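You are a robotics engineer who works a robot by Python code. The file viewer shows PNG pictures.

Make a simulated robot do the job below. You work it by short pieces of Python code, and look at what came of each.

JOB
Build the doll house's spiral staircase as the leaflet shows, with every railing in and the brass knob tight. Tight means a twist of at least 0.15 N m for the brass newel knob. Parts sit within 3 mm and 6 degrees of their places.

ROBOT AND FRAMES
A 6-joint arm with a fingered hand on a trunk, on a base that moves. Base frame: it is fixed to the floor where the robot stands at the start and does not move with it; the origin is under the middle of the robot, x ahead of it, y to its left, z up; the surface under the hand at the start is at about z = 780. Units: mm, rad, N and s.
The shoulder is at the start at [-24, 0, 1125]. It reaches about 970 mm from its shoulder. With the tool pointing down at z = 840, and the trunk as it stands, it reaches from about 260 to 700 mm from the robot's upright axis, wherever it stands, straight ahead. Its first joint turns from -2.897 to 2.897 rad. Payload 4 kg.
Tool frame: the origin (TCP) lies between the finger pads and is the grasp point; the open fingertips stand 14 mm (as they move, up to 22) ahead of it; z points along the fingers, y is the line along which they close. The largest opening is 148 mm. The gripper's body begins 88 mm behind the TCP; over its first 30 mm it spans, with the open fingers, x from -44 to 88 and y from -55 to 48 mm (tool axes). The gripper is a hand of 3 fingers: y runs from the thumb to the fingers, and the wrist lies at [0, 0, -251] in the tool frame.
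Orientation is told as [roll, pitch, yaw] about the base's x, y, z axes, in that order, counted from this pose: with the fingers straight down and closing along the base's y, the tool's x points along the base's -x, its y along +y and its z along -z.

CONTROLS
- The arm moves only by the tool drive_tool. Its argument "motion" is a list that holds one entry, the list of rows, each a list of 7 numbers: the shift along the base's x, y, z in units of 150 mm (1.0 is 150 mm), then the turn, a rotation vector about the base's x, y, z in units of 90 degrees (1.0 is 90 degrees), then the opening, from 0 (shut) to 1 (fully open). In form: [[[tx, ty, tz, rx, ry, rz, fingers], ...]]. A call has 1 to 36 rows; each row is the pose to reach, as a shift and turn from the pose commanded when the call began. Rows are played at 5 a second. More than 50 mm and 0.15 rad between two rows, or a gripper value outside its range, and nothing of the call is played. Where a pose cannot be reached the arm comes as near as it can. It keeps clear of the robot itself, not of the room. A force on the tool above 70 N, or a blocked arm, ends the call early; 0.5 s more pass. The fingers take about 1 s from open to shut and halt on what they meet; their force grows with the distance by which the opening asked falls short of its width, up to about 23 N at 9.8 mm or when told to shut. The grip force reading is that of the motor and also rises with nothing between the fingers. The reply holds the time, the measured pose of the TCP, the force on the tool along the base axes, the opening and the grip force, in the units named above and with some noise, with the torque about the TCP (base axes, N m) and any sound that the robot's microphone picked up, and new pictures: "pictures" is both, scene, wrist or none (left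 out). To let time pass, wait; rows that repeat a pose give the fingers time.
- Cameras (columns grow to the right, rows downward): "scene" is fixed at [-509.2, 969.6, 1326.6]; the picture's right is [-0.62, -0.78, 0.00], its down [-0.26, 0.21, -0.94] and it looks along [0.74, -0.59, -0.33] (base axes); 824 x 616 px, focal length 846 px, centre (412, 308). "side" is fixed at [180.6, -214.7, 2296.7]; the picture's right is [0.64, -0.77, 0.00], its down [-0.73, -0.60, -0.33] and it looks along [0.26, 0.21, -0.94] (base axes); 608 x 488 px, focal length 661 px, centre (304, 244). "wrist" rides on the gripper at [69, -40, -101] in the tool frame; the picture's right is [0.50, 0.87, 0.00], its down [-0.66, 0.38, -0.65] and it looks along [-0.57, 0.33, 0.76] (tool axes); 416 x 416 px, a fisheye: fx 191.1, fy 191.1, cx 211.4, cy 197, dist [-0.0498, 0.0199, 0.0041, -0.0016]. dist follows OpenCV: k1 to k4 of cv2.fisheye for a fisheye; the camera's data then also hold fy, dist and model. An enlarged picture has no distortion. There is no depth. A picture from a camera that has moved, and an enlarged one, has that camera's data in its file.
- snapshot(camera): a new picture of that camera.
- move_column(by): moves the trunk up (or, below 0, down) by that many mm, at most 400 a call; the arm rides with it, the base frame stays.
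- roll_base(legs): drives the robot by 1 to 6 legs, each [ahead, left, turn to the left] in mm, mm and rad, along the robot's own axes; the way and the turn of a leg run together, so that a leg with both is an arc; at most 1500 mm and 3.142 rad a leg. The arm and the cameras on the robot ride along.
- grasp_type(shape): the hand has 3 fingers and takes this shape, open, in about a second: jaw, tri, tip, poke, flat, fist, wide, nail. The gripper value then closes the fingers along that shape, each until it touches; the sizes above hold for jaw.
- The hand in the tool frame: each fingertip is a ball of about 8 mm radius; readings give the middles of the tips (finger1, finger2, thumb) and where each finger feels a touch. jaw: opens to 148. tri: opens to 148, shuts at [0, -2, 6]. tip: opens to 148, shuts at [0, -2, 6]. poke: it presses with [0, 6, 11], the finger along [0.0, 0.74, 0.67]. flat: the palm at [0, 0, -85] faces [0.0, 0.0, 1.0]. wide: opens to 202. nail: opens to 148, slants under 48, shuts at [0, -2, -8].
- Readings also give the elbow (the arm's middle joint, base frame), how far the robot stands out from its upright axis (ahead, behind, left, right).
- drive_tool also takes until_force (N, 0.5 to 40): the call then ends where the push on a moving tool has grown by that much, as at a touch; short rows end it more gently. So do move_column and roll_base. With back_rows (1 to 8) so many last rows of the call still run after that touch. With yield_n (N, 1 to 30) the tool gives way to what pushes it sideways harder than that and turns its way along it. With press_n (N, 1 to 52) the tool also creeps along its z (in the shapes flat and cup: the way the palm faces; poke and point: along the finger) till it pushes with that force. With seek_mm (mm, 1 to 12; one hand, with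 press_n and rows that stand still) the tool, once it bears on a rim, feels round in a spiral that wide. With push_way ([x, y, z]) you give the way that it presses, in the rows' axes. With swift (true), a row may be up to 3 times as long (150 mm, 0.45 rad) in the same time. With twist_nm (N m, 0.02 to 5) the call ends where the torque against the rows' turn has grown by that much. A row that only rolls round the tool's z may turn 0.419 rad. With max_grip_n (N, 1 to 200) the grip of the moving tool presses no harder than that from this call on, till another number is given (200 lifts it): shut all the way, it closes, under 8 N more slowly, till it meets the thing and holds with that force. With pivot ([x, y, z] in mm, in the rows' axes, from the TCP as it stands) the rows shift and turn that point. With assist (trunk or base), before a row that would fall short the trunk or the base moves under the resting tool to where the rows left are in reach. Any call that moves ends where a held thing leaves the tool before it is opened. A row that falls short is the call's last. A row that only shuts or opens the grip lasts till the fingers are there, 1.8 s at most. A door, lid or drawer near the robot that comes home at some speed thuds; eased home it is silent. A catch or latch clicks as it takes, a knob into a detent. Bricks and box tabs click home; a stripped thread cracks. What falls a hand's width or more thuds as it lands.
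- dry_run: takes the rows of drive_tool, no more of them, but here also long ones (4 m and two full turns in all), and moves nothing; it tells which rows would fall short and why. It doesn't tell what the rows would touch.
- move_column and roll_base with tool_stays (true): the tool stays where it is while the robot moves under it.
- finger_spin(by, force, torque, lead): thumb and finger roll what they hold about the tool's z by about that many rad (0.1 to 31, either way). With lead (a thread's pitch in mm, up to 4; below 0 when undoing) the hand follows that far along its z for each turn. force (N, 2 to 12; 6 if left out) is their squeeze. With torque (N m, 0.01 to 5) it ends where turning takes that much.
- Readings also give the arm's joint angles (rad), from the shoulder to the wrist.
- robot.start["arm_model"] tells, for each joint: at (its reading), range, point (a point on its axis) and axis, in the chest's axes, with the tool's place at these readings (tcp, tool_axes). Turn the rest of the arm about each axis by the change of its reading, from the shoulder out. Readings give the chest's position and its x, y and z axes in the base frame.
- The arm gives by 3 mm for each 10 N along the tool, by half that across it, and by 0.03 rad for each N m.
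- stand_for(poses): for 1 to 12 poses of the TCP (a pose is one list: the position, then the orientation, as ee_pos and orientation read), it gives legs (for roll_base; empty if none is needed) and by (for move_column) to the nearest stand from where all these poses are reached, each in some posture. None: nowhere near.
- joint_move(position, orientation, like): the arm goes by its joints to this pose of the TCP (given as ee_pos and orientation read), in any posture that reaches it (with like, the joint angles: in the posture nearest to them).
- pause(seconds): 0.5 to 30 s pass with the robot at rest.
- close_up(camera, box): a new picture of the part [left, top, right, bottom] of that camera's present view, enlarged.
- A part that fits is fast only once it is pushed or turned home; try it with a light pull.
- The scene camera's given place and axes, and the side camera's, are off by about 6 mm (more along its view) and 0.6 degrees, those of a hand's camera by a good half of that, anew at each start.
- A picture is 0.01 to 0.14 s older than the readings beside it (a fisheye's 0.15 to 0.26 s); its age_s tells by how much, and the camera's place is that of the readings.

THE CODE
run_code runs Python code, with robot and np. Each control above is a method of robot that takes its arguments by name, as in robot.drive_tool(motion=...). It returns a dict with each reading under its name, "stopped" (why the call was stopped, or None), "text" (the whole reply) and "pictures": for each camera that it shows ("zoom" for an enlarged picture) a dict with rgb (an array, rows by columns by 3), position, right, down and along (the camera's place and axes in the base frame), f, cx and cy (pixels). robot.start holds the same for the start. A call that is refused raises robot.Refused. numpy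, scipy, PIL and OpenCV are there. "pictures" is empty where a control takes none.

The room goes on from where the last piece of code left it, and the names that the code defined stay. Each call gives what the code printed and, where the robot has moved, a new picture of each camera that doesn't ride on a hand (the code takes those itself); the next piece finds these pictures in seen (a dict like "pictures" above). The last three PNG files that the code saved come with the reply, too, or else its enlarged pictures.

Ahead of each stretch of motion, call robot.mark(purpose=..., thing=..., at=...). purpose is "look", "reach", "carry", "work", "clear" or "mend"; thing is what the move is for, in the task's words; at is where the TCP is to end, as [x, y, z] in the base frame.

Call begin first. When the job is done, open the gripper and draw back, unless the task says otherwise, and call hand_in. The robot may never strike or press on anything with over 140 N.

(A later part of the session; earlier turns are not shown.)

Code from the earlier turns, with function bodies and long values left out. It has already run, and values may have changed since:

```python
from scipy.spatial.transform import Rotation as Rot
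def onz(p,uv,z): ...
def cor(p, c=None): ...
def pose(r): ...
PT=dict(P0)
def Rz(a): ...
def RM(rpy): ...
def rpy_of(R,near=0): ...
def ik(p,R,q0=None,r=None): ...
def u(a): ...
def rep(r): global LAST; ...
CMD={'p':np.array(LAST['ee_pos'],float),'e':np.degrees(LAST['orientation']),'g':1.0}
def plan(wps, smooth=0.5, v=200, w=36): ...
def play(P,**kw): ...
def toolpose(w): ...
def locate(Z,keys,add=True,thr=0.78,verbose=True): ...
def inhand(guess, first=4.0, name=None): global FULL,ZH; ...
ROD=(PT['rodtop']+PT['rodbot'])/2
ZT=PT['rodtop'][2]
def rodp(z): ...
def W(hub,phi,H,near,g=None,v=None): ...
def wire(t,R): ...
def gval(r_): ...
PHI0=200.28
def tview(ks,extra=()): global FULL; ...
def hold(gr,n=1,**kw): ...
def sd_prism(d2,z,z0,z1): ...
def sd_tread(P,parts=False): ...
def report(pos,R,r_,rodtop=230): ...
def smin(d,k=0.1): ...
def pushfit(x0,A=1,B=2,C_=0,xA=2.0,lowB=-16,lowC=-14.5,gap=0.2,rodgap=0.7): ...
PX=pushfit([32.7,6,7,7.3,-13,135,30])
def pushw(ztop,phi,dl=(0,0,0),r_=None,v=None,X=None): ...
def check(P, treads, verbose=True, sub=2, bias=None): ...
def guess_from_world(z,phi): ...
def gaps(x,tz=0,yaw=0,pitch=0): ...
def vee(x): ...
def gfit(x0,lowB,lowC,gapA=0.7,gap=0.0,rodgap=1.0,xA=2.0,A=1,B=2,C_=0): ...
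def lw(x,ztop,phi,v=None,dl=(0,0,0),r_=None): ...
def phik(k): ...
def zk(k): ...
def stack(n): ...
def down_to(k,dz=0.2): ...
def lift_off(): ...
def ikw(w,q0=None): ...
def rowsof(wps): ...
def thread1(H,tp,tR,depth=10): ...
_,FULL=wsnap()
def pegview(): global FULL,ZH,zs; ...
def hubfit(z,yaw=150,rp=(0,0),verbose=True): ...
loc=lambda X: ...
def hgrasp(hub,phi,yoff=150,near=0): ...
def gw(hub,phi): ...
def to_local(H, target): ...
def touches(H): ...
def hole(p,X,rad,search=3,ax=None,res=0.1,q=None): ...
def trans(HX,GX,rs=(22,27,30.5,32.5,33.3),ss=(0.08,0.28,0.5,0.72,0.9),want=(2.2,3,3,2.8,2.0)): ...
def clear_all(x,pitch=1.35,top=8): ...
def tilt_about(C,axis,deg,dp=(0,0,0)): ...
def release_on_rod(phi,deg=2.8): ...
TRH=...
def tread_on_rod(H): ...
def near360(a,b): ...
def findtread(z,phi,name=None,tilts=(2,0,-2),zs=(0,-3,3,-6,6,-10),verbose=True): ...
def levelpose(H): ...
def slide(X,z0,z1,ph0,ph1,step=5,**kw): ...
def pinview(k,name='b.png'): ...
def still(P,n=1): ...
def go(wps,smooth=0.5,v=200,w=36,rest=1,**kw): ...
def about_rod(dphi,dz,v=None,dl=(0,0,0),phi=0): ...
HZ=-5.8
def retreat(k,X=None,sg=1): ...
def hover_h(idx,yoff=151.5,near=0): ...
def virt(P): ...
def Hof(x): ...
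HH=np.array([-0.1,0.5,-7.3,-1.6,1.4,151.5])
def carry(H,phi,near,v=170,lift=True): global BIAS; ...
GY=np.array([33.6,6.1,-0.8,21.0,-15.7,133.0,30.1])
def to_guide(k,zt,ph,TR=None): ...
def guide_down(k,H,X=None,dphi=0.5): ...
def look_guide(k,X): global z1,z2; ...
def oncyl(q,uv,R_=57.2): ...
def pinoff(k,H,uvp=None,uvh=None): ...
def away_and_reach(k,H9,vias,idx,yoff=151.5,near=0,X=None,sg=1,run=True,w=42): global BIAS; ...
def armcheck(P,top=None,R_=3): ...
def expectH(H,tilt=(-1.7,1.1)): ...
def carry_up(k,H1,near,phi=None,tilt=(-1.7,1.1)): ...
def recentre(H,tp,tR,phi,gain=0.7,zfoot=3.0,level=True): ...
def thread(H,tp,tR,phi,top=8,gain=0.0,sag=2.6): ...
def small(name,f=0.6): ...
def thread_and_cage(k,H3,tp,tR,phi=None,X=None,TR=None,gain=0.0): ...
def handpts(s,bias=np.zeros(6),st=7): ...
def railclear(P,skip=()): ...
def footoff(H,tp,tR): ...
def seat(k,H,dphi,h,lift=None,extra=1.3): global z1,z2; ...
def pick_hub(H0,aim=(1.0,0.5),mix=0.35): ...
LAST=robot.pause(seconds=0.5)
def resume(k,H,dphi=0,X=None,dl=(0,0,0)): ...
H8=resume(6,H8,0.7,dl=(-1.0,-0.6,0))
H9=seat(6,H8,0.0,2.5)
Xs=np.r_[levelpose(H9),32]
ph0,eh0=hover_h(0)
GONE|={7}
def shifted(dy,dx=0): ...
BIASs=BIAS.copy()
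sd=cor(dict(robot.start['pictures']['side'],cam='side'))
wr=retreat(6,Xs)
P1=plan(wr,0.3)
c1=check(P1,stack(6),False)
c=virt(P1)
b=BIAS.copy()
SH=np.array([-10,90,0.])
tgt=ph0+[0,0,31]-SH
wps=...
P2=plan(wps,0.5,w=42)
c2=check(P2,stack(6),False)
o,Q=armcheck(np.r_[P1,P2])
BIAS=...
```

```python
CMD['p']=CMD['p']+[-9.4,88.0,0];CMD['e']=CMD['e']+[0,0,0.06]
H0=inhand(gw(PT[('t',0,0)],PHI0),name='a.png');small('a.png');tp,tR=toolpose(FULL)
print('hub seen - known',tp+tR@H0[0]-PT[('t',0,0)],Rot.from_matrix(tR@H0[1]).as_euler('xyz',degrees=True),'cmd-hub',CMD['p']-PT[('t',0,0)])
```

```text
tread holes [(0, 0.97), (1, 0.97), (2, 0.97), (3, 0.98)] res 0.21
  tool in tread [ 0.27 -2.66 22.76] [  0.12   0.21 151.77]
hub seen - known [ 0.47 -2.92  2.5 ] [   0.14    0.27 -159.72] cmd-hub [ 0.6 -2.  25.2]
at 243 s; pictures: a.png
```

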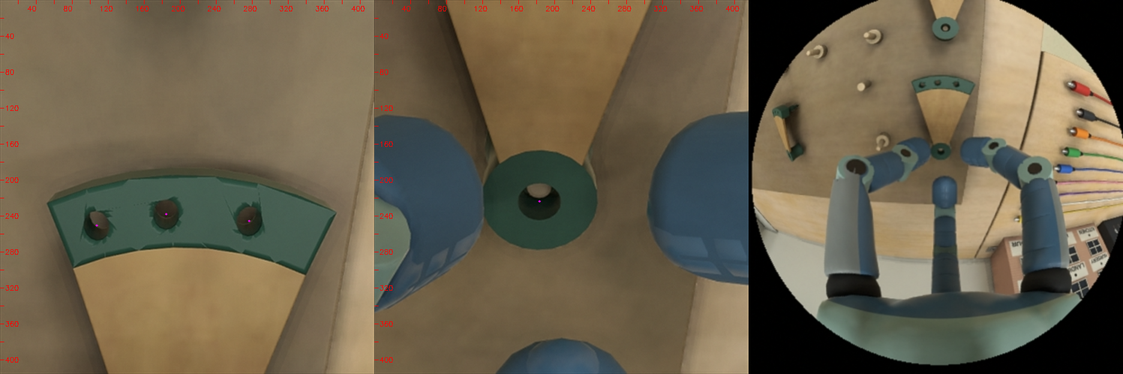

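```python
LAST=robot.pause(seconds=0.5);pe,Re=pose(LAST)
Z=tview([0,2,6]);tp,tR=locate(Z,[('t',k,j) for k in (0,2,6) for j in range(4)],add=False)
print('true-ee',tp-pe,'true-cam',tp-toolpose(FULL)[0],rpy_of(tR)-rpy_of(Re),LAST['robot x, y, heading'])
```

```text
  locate n 4 res 0.51 v [0.29 0.02 0.3  0.01 0.02 0.03] tool [468.68 540.77 837.93] [ 0.1  -0.15 -7.95] -cmd [-1.44  2.5  -2.21] [ 0.1  -0.15  0.21]
true-ee [ 1.68  0.97 -1.67] true-cam [ 0.06  0.38 -0.23] [ 0.1  -0.15  0.13] [-9.8, 88.1, -0.003]
at 244 s; pictures: scene, side, 928_zoom.png, 929_zoom.png
```

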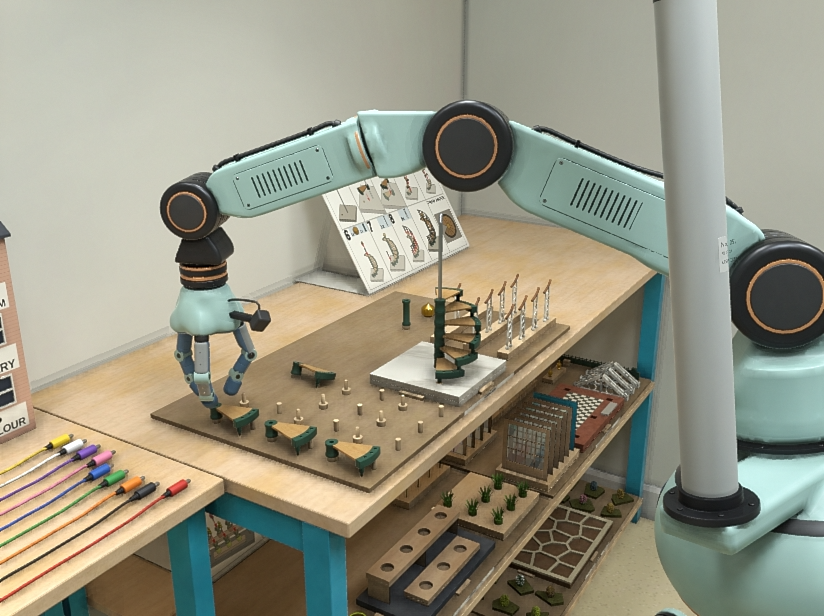

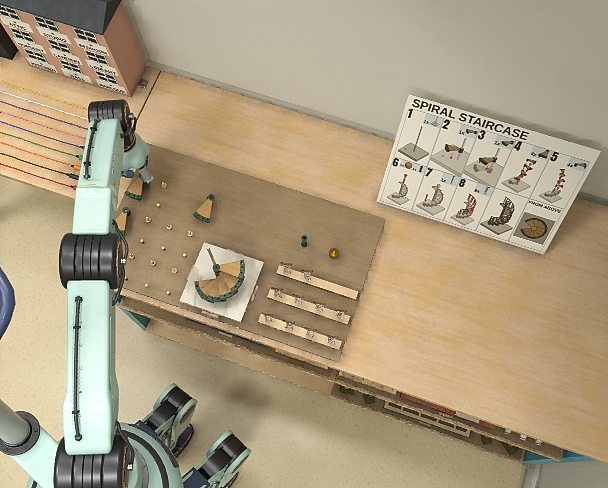

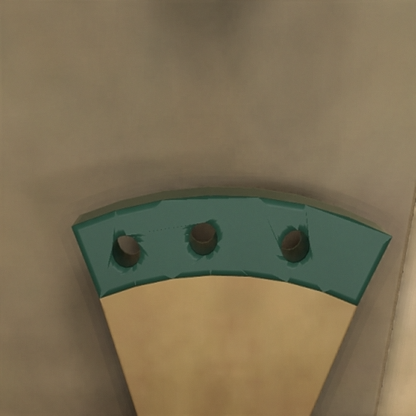

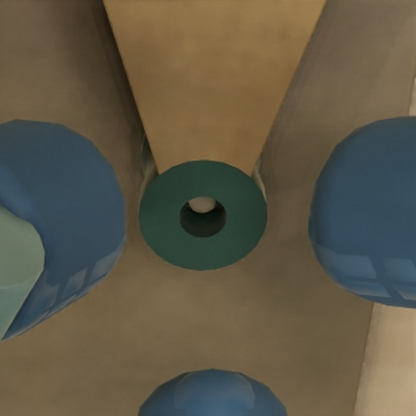

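```python
CMD['p']=CMD['p']+[-0.5,1.8,0]
H0=inhand(gw(PT[('t',0,0)],PHI0))
def carry(H,phi,near,v=170,lift=True):
    global BIAS
    BIAS=np.zeros(6)
    w2=W(rodp(ZT+18+6),phi,H,near,0,50);w1=W(rodp(ZT+18+26),phi,H,near,0)
    p=CMD['p'];e=CMD['e'];d=(p-w1[0])*[1,1,0];de=w1[1]-e;n=np.linalg.norm(de);f0=min(0.1,12/n);f2=max(0.85,1-18/n)
    wps=[(p+[0,0,13],e,0,28),(p+[0,0,22],e,0,70),(p+[0,0,55],e+de*f0,0,110)] if lift else []
    wps+=[(w1[0]+d*0.6+[0,0,-45],e+de*0.55,0),(w1[0]+d/np.linalg.norm(d)*42+[0,0,2],e+de*f2,0),w1,w2]
    P=plan(wps,0.5,v=v,w=41)
    c=check(P,[],verbose=False)
    Q=[wire(s[:3]+RM(s[3:6])@H[0],RM(s[3:6])@H[1]) for s in P]
    print(len(P),'hand-rod',c[:,0].round(0)[-8:],'tread-rod',[round(float(np.hypot(np.hypot(*(q-ROD)[:,:2].T),np.maximum(q[:,2]-ZT,0)).min())) for q in Q][-8:])
    return P
H1=pick_hub(H0,mix=0.6)
if H1 is not None:
    H3,tp,tR=carry_up(7,H1,-233,tilt=(-1.0,1.5));small('a.png');small('b.png')
```

```text
tread holes [(0, 0.97), (1, 0.97), (2, 0.98), (3, 0.98)] res 0.21
  tool in tread [ 0.64 -0.88 23.16] [ -0.32  -0.05 151.69]
t 244.8 stop None p [467.8 538.4 810.6] rpy [ 0.    0.   -8.08] F [0.8, 0.1, -0.3] T [0.0, 0.03, 0.05] w 27.2 gf 0.2
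  err [-1.68 -0.66 -0.57] [0.   0.   0.08] q [-0.731, 0.963, 0.0, 0.866, -0.138, 1.175, -0.654]
  tread holes [(0, 0.97), (1, 0.97), (2, 0.97), (3, 0.98)] res 0.2
  tool in tread [ 1.3   0.03 -3.7 ] [ -0.49  -0.06 151.69]
off
at 245 s; pictures: scene, side, 934_zoom.png, 937_zoom.png, 938_zoom.png
```

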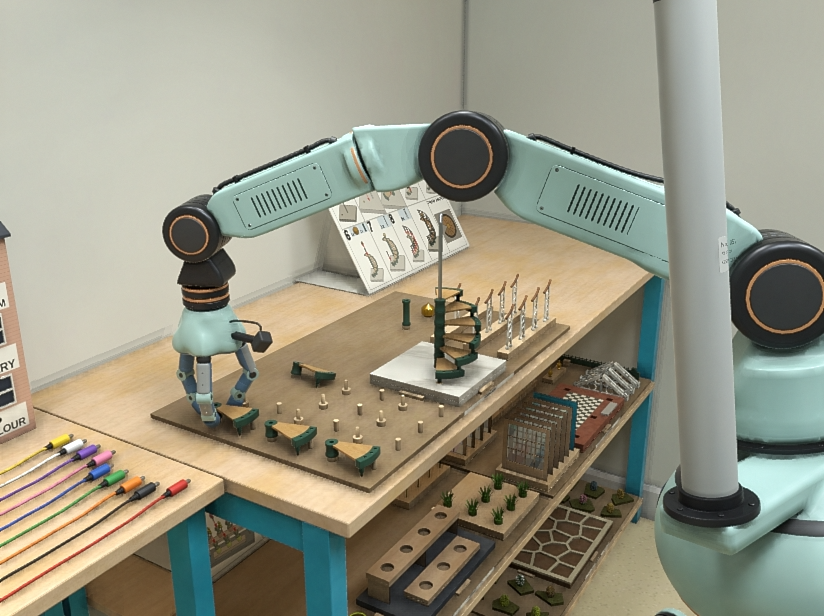

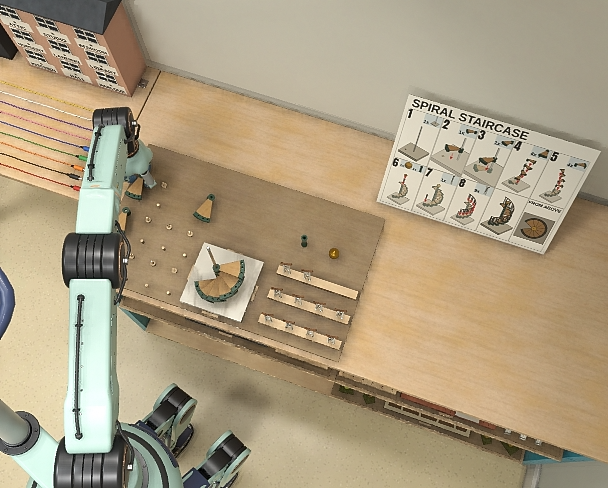

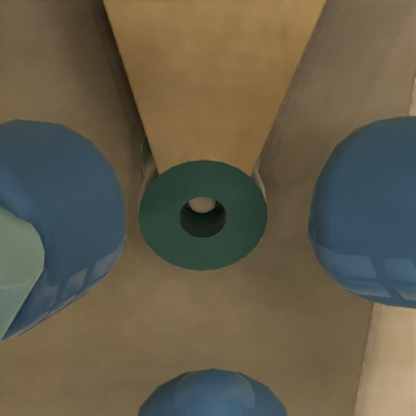

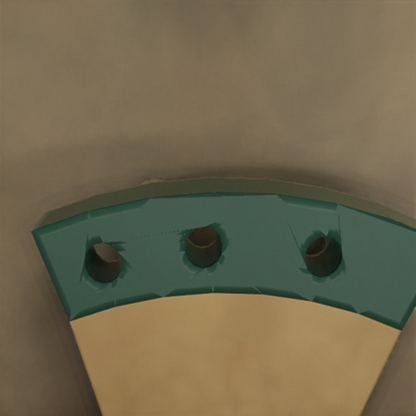

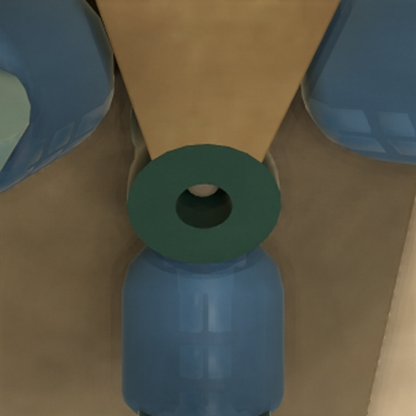

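```python
import inspect
def pushw(ztop,phi,dl=(0,0,0),r_=None,v=None,X=None):
    X=PX if X is None else X
    w=(rodp(ztop)+Rz(phi)@(X[:3]+dl)-BIAS[:3],np.array([X[3],X[4],near360(X[5]+phi,CMD['e'][2])])-BIAS[3:],gval(X[6] if r_ is None else r_))
    return w if v is None else w+(v,)
H=inhand(gw(PT[('t',0,0)],PHI0));d=to_local(H,[0.3,0.1,HZ]);print(d)
robot.mark(purpose='reach',thing='seventh tread',at=(CMD['p']+d).tolist())
go([(CMD['p']+d*[0.8,0.8,0.9],None,None,15)],0.2,rest=0)
hold(0,max_grip_n=10);H1=inhand(H,name='a.png');touches(H1)
```

```text
tread holes [(0, 0.97), (1, 0.97), (2, 0.97), (3, 0.98)] res 0.09
  tool in tread [ 1.29 -0.03 -3.66] [ -0.3   -0.09 151.74]
[ 0.98  0.23 -2.14]
t 245.5 stop None p [468.6 538.4 809.6] rpy [ 0.    0.   -8.08] F [-0.6, -1.0, 0.3] T [-0.01, 0.01, -0.02] w 27.2 gf 0.1
  err [-1.66 -0.84  0.35] [0.   0.   0.08] q [-0.73, 0.965, 0.0, 0.866, -0.138, 1.173, -0.656]
t 247.0 stop None p [468.5 538.4 809.6] rpy [ 0.    0.   -8.08] F [-0.6, -0.2, -0.9] T [-0.01, 0.02, 0.0] w 14.9 gf 7.1
  err [-1.76 -0.84  0.35] [0.   0.   0.08] q [-0.73, 0.965, 0.0, 0.866, -0.138, 1.171, -0.656]
  tread holes [(0, 0.96), (1, 0.97), (2, 0.97), (3, 0.98)] res 0.16
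  tool in tread [ 0.29  0.27 -8.33] [  0.11   0.57 152.42]
  tip radii [13.5 15.1 13.7] touch in tread [[4.2, -8.6, -13.3], [-8.3, -1.4, -13.5], [3.8, 7.7, -14.0]]
at 247 s; pictures: scene, side, a.png
```

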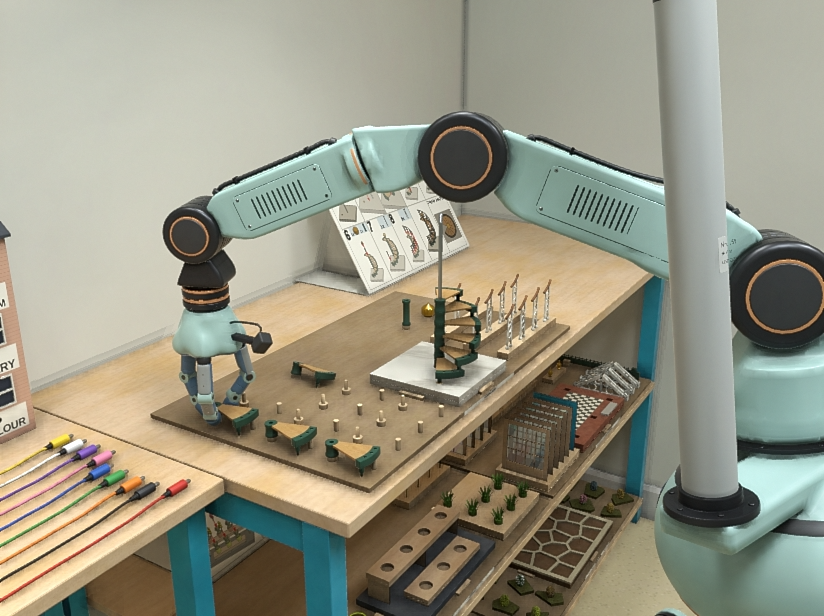

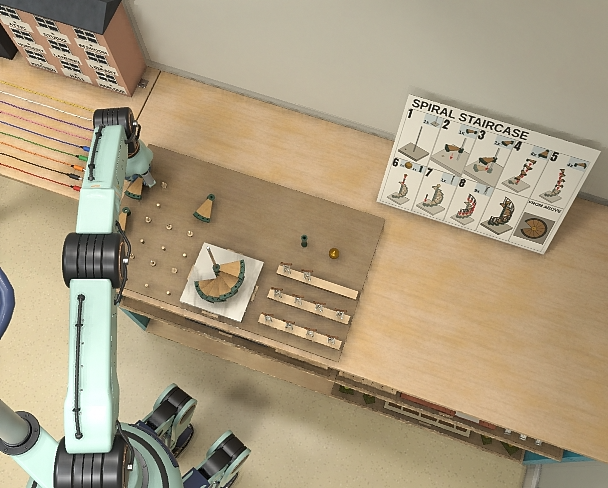

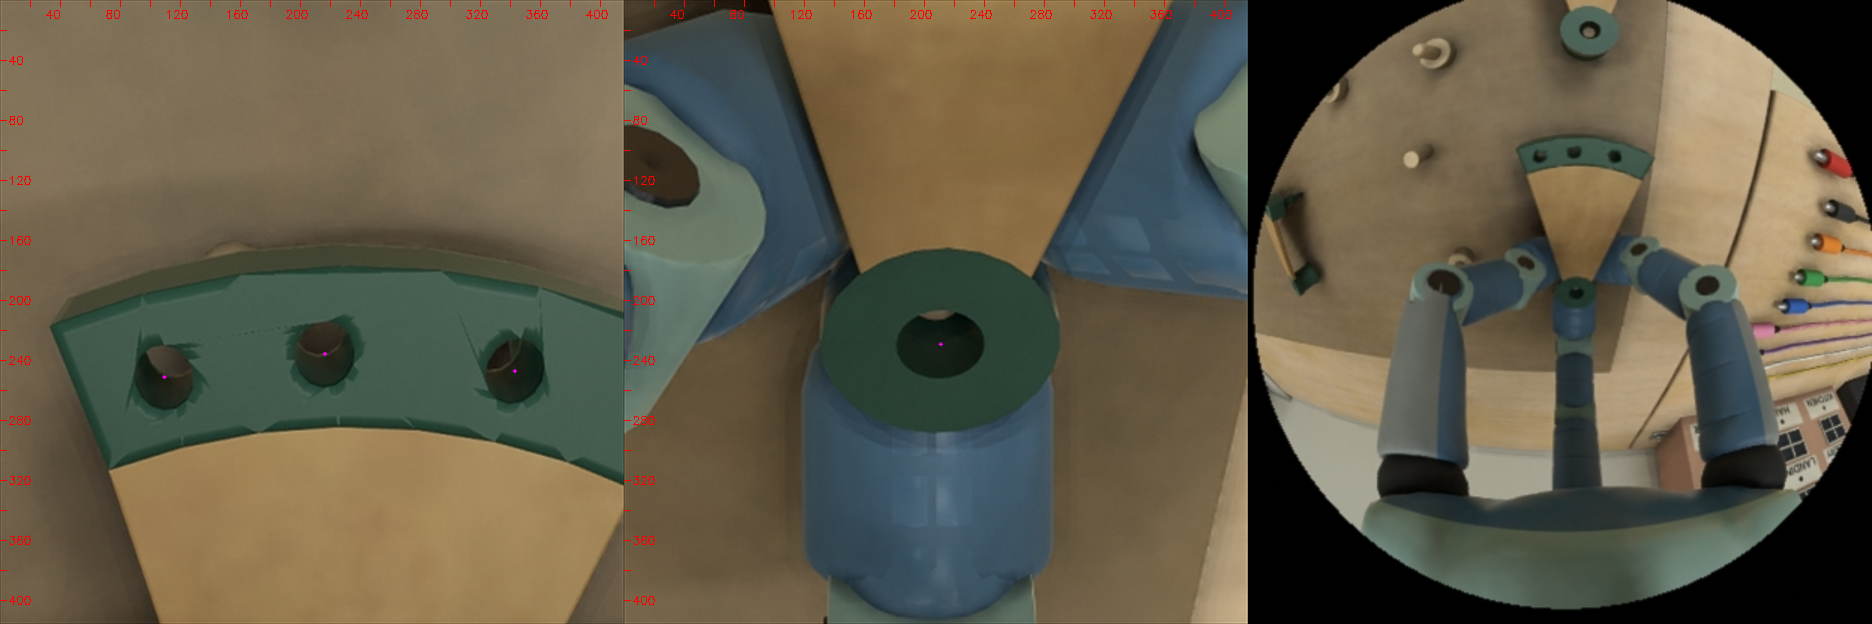

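```python
o=carry_up(7,H1,-233,tilt=(-1.0,1.5))
if o: H3,tp,tR=o;print(footoff(H3,tp,tR))
```

```text
35 hand-rod [52. 39. 27. 18. 14.  8.  3.  2.] tread-rod [61, 48, 36, 27, 22, 16, 12, 10]
  arm-rod 145.0 ik res 0.0 q min [-0.73  0.01  0.    0.83 -0.14  1.18 -0.66] max [-0.31  0.97  0.    1.69 -0.08  1.35  2.82]
t 254.6 stop None p [ 391.6  208.8 1060.2] rpy [ -1.09   1.32 128.  ] F [0.2, 0.6, -0.8] T [0.01, 0.02, -0.03] w 15.1 gf 6.4
  err [-1.74  0.15 -1.37] [-0.09 -0.18  0.27] q [-0.312, 0.016, 0.0, 1.702, -0.077, 1.222, 2.81]
  tread holes [(0, 0.99), (1, 0.98), (2, 0.97), (3, 0.95)] res 0.82
  tool in tread [ 0.52  0.31 -8.09] [  0.66   1.53 153.62]
  tip radii [14.8 15.1 13.7] touch in tread [[3.6, -7.0, -12.9], [-8.7, -0.5, -13.0], [4.9, 7.5, -13.9]]
  fuse [('side', 1, 0.95), ('side', 2, 0.95), ('side', 3, 0.95)] x [-0.8  -0.11 -0.16  0.    0.01 -0.01] res 0.2
  hub-rod [-2.55  0.49] z 1067.69 foot-rod [-2.16  0.86] tread rpy [  1.59  -0.62 -25.45]
[-2.16  0.86]
at 255 s; pictures: scene, side, a.png, b.png
```

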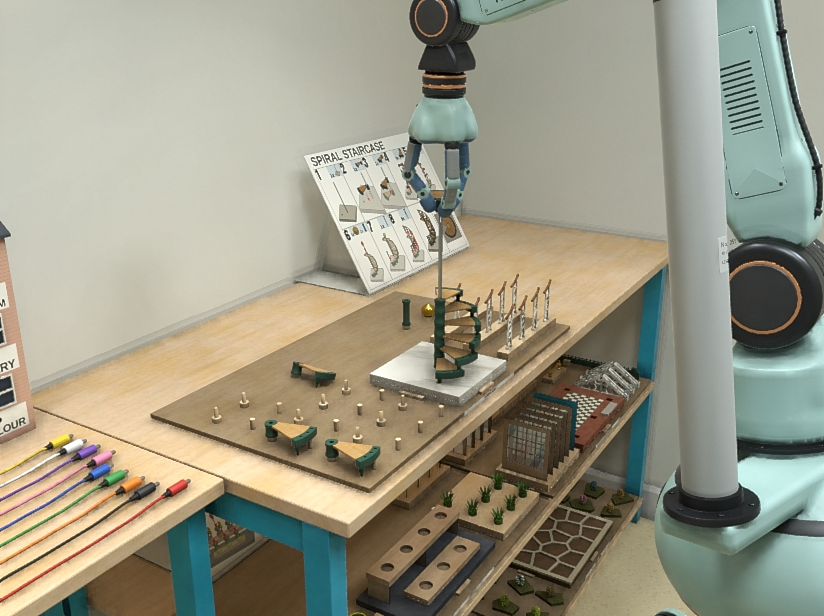

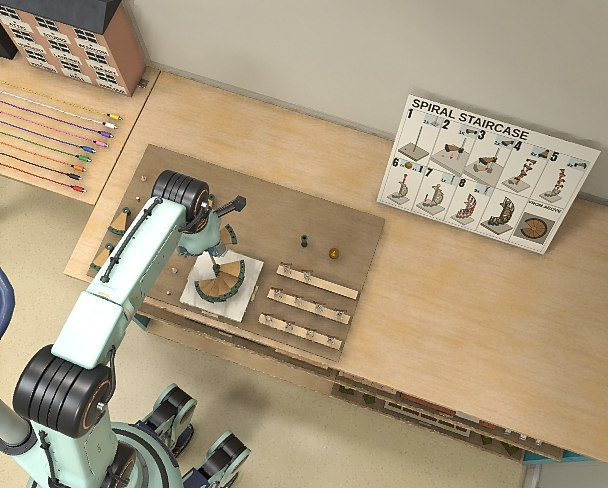

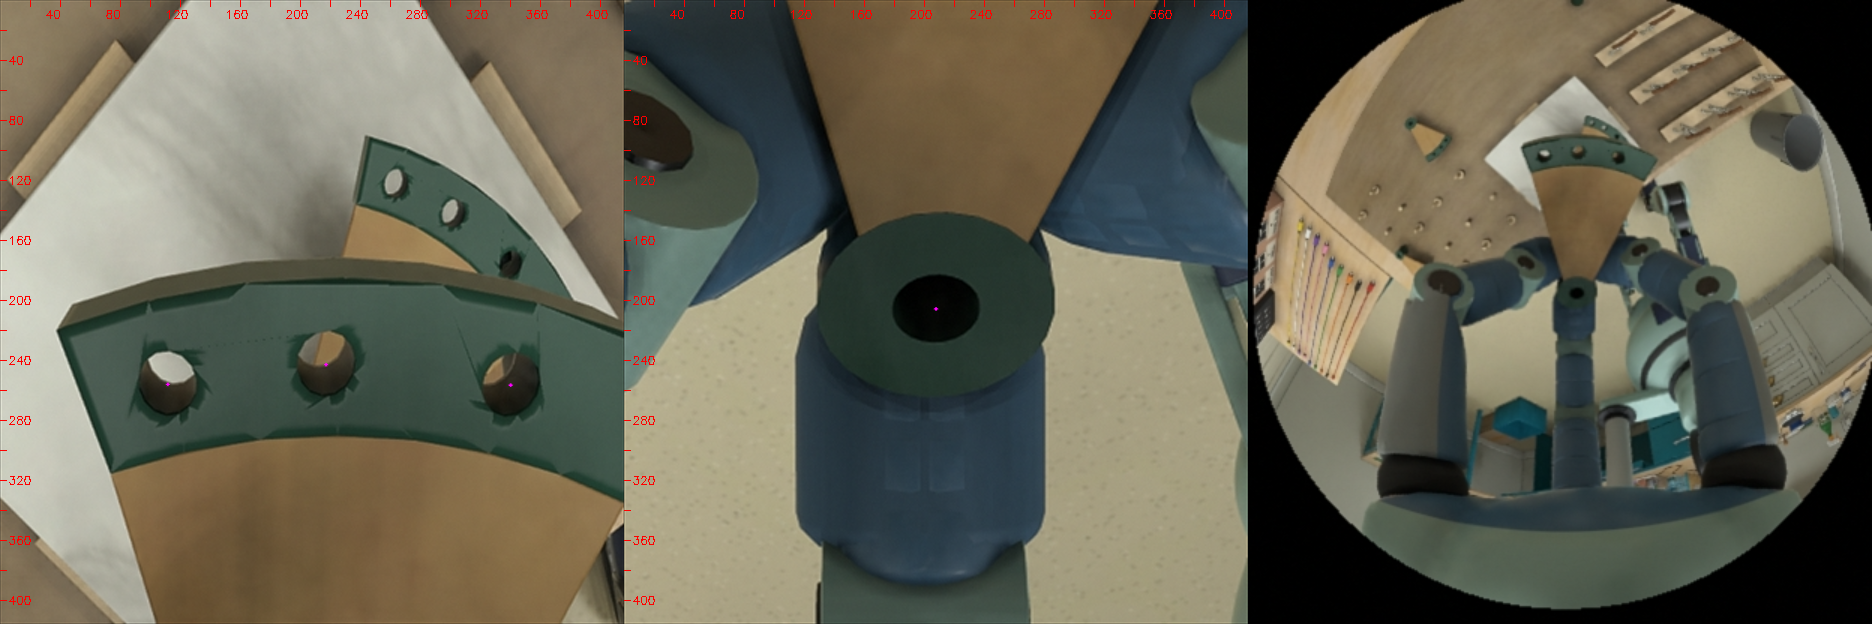

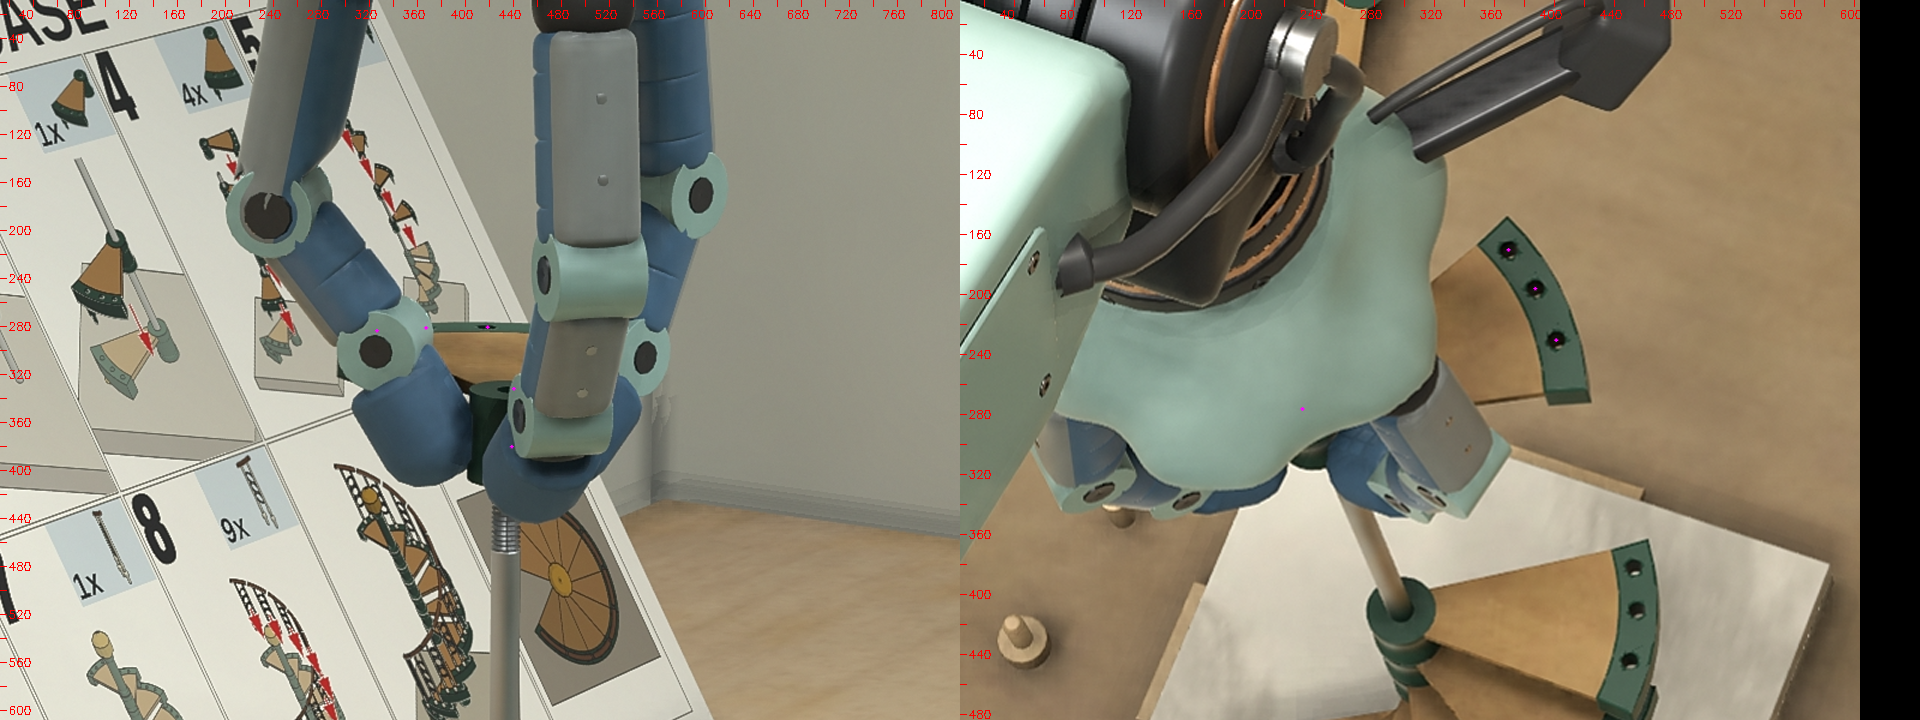

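```python
H3,tp,tR=recentre(H3,tp,tR,phik(7),gain=0.8,zfoot=2.3,level=True);print(footoff(H3,tp,tR));small('a.png');small('b.png')
```

```text
t 255.4 stop None p [ 393.7  207.2 1059.1] rpy [  0.69   1.72 128.51] F [0.0, -0.2, -0.3] T [0.0, 0.0, 0.01] w 15.1 gf 6.6
  err [-1.58 -0.97 -1.67] [-0.01  0.06 -0.  ] q [-0.321, 0.04, 0.0, 1.672, -0.096, 1.253, 2.815]
  tread holes [(0, 0.99), (1, 0.97), (2, 0.96), (3, 0.96)] res 1.17
  tool in tread [ 0.5   0.36 -8.07] [  0.45   1.34 153.6 ]
  fuse [('side', 1, 0.97), ('side', 2, 0.97), ('side', 3, 0.96)] x [ 0.16  1.1   0.26 -0.01 -0.01  0.04] res 0.1
  hub-rod [0.27 0.32] z 1067.22 foot-rod [0.27 0.19] tread rpy [ -0.36  -0.16 -25.01]
[0.27 0.19]
at 255 s; pictures: scene, side, a.png, b.png
```

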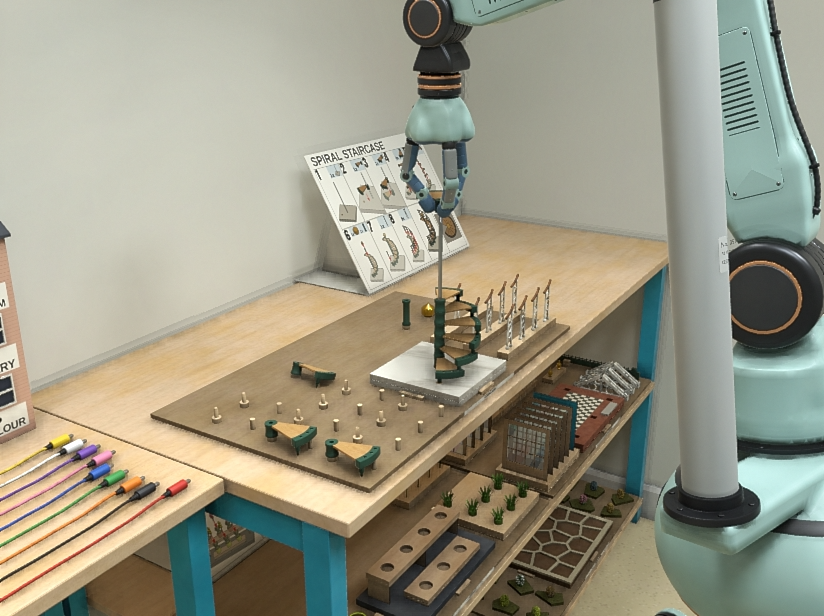

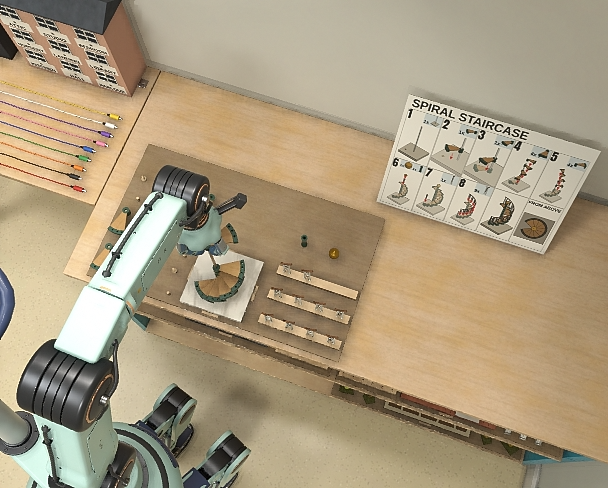

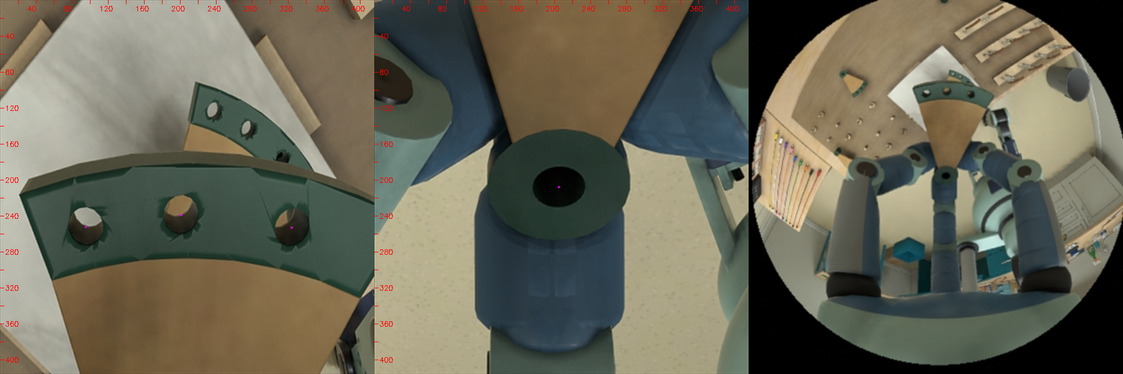

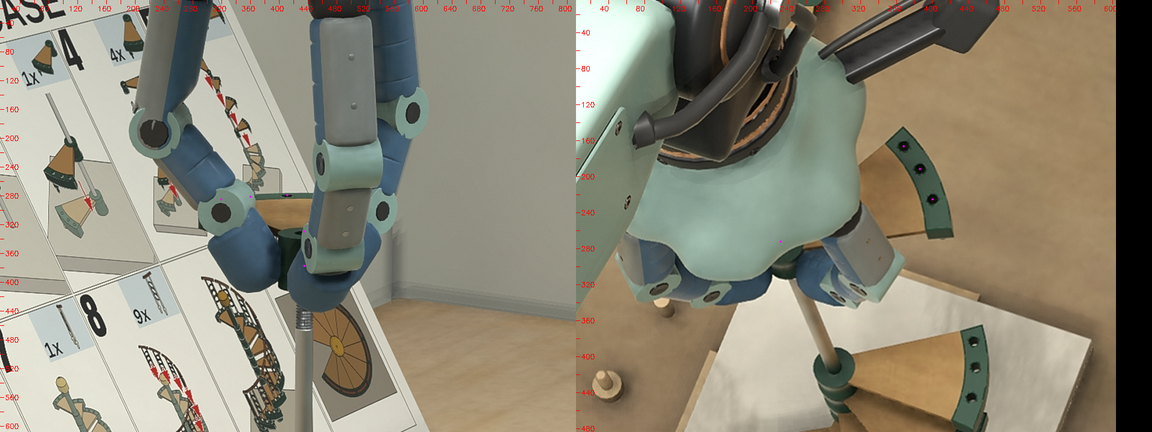

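```python
ws=[lw(x,ZT-8,phik(7)) for x in TRH]+[lw(GY,z,phik(7)) for z in np.linspace(ZT-8,zk(7),8)]
P=np.array([np.r_[w[0],w[1],w[2]] for w in ws]);o,Q=armcheck(P);print(Q[:,5].round(2),Q[:,6].round(2))
if o[:,1].max()<1 and Q[:,6].max()<2.97:
    H6=thread_and_cage(7,H3,tp,tR,gain=0.3)
```

```text
arm-rod 103.0 ik res 0.0 q min [-0.27  0.13  0.    1.22 -0.02  1.3   2.85] max [-0.14  0.49  0.    1.61  0.16  1.73  2.91]
[1.3  1.45 1.58 1.69 1.73 1.73 1.69 1.66 1.62 1.58 1.55 1.52 1.48] [2.85 2.88 2.9  2.91 2.91 2.91 2.91 2.9  2.89 2.89 2.88 2.87 2.87]
t 257.5 stop None p [ 393.4  207.7 1031.9] rpy [  1.72  -1.09 128.46] F [0.6, -1.0, 1.0] T [0.01, -0.06, -0.01] w 15.2 gf 7.4
  err [-1.87 -0.38 -0.25] [-0.22 -0.29 -0.07] q [-0.293, 0.077, 0.0, 1.7, -0.054, 1.218, 2.779]
  feats [1, 2, 3, 0] res 0.55 tool in tread [ 0.24  0.04 -8.36] [ -0.04   1.65 152.65]
  tip radii [13.6 15.1 13.7] touch in tread [[4.3, -7.2, -13.3], [-8.4, -0.8, -13.4], [3.7, 6.9, -13.0]]
hub [ 1.05 -0.4  -6.84] [ -0.37   3.13 -24.09]
  bias [-1.92  0.41 -0.5  -0.22 -0.16  0.05]
t 260.1 stop None p [ 429.4  198.8 1038.3] rpy [ 21.31 -15.87 109.03] F [0.4, -0.3, 0.0] T [-0.03, -0.03, -0.04] w 51.3 gf 0.1
  err [ 0.41 -0.84 -0.21] [ 0.1  -0.33  0.18] q [-0.148, 0.422, 0.0, 1.213, 0.159, 1.742, 2.901]
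  feats [1, 2, 3, 0] res 0.21 tool in tread [32.82  7.35  0.14] [ 19.42 -13.65 135.81]
  tread at [   2.8    -1.33 1039.19] [  0.03   2.93 -26.1 ]
[ 33.25   7.35  -1.55  21.52 -15.76 135.27] [-0.05  1.25 -0.15  0.52 -0.06  2.27]
at 260 s; pictures: scene, side, a.png
```

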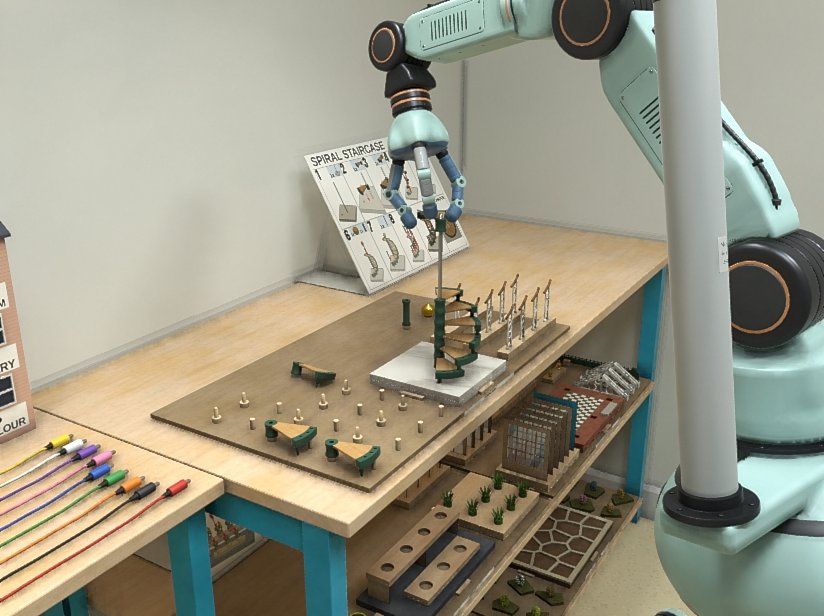

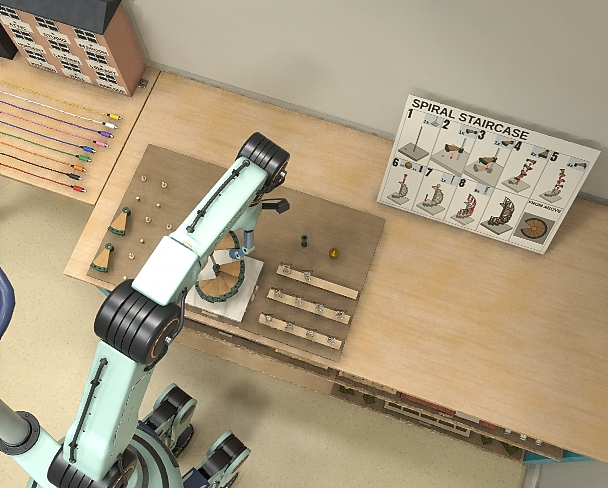

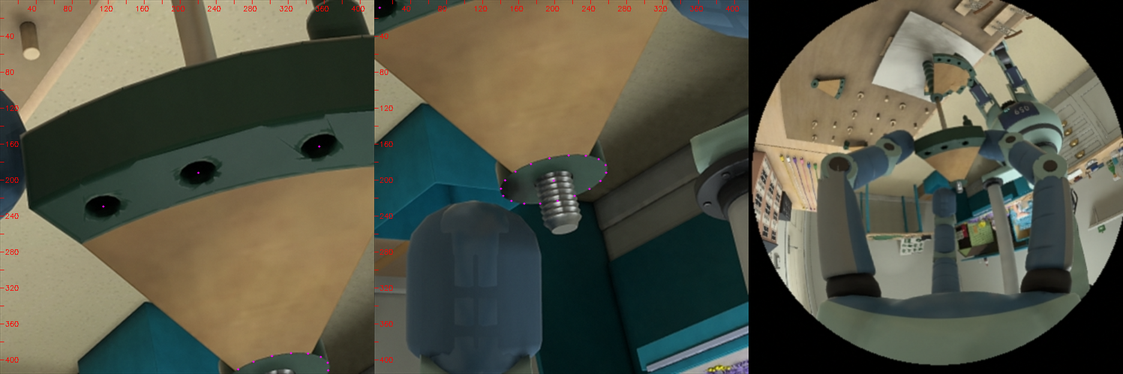

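```python
H8=guide_down(7,H6)
if H8 is not None: d=pinoff(7,H8)
small('a.png');small('b.png',0.75)
```

```text
bias [-2.82  0.89 -0.53  0.31 -0.22  0.32]
t 265.3 stop None p [427.4 199.1 941.5] rpy [ 20.86 -15.7  108.69] F [-0.2, 0.5, -0.1] T [0.01, -0.02, -0.01] w 43.2 gf 1.1
  err [-1.37 -0.48 -2.  ] [ 0.16 -0.22  0.21] q [-0.143, 0.485, 0.0, 1.384, 0.159, 1.503, 2.866]
None
  feats [1, 2, 3, 0] res 0.11 tool in tread [33.61  6.61 -3.75] [ 19.52 -15.45 133.9 ]
  tread at [  0.55  -1.08 946.67] [ -0.67   1.24 -24.88]
[ 33.71   6.67  -4.56  20.94 -15.82 133.53] [ 0.41  0.57 -3.16 -0.06 -0.12  0.53]
  0 gap 0.42 at [ 48.7 -18.7  -8.2] rod 40.9 low -20.6
  1 gap -1.66 at [ 1.9  6.5 -1.7] rod 1.13 low -5.1
  2 gap 1.35 at [58.  22.7 -9.3] rod None low -27.5
  rod clearance: fingers 6.8 body 26.4
Traceback (most recent call last):
  File "code169", line 2, in <module>
    if H8 is not None: d=pinoff(7,H8)
                         ~~~~~~^^^^^^
  File "code133", line 7, in pinoff
    h=hole(z1,Xn,1.95,2.8,q=q);uvh=h[0];print('  hole px',uvh.round(1),round(float(h[2]),2))
                                   ~^^^
TypeError: 'NoneType' object is not subscriptable
at 265 s; pictures: scene, side, a.png, b.png
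```

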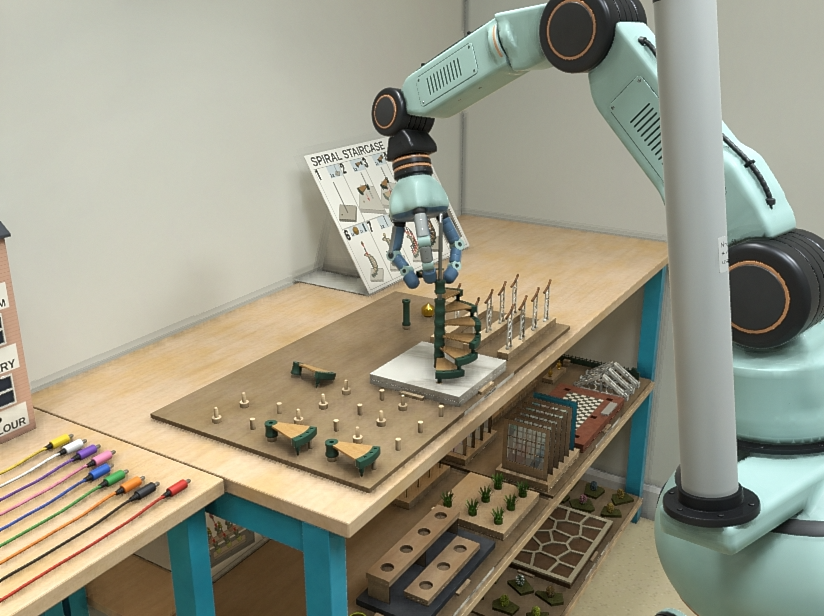

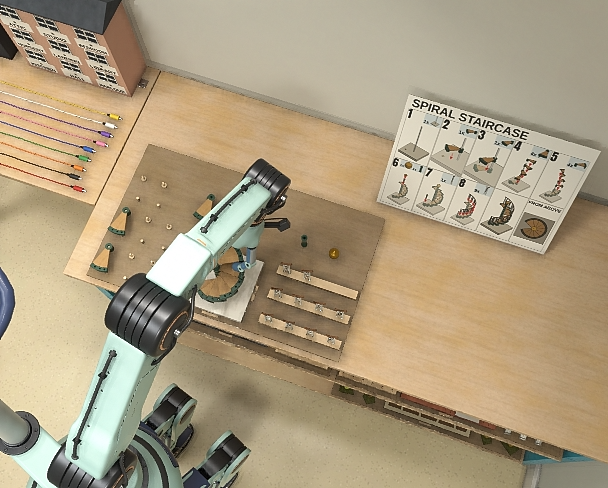

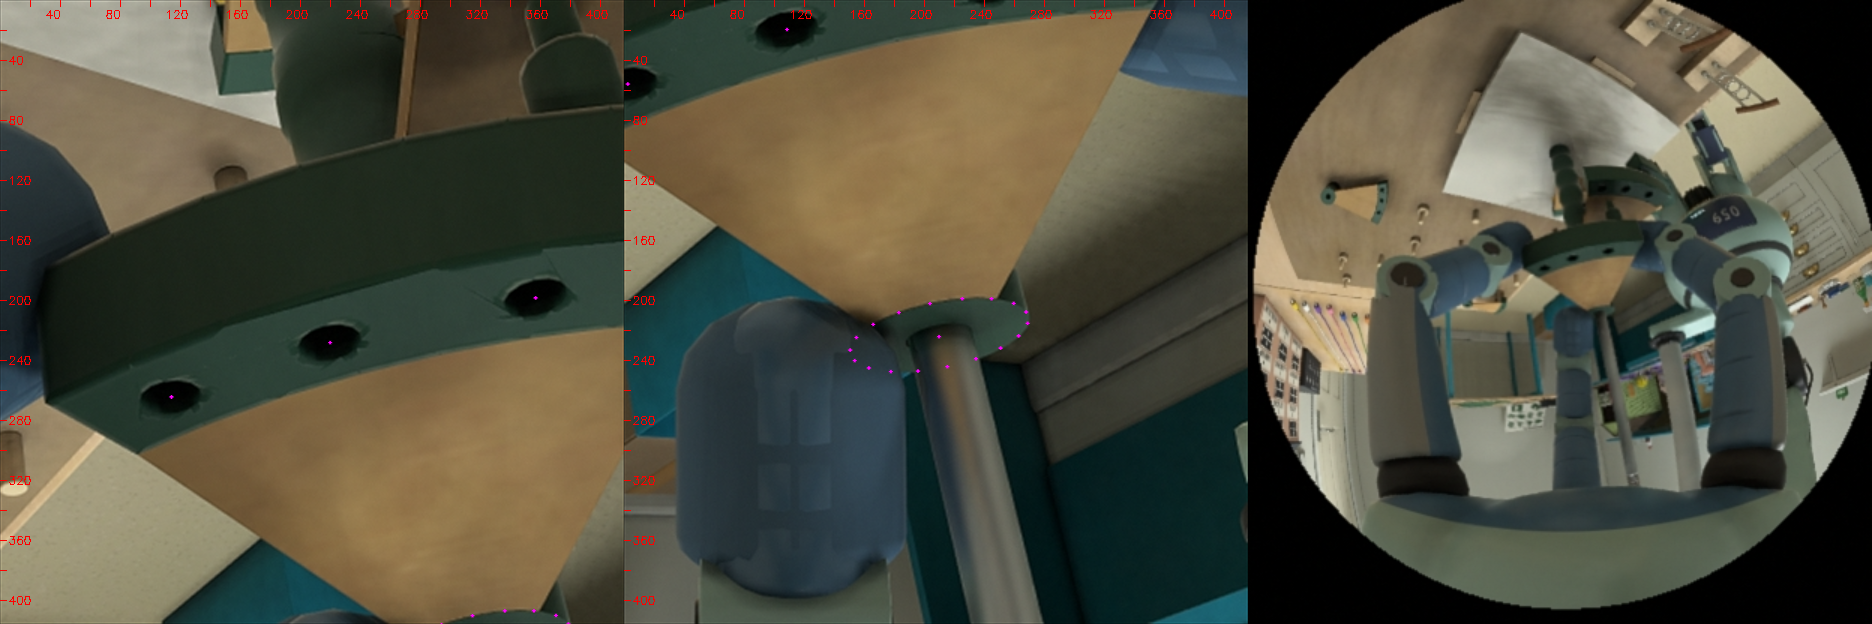

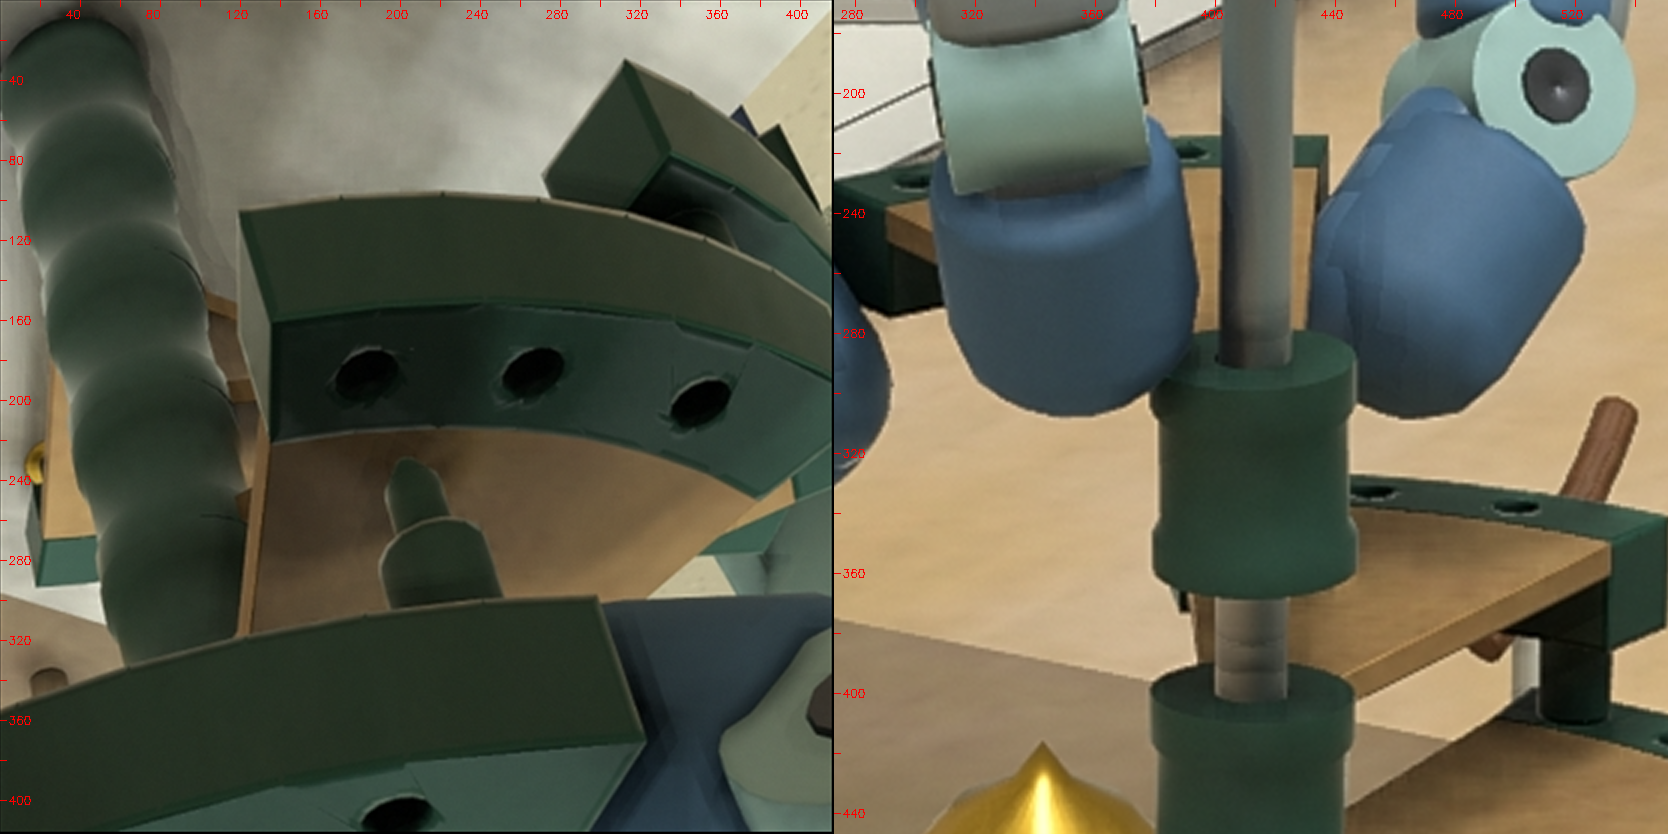

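```python
d=pinoff(7,H8,uvp=(203,232.5),uvh=(183.5,187));d=pinoff(7,H8,uvh=(183.5,187))
```

```text
pin px [203.  232.5] pin-hole (radial,tangential,up) [ 0.   -0.68  7.34] by model [-2.69 -1.83  4.79]
  pin px [203.  232.5] pin-hole (radial,tangential,up) [ 0.   -0.68  7.34] by model [-2.69 -1.83  4.79]
at 265 s; pictures: none, as the robot has not moved
```

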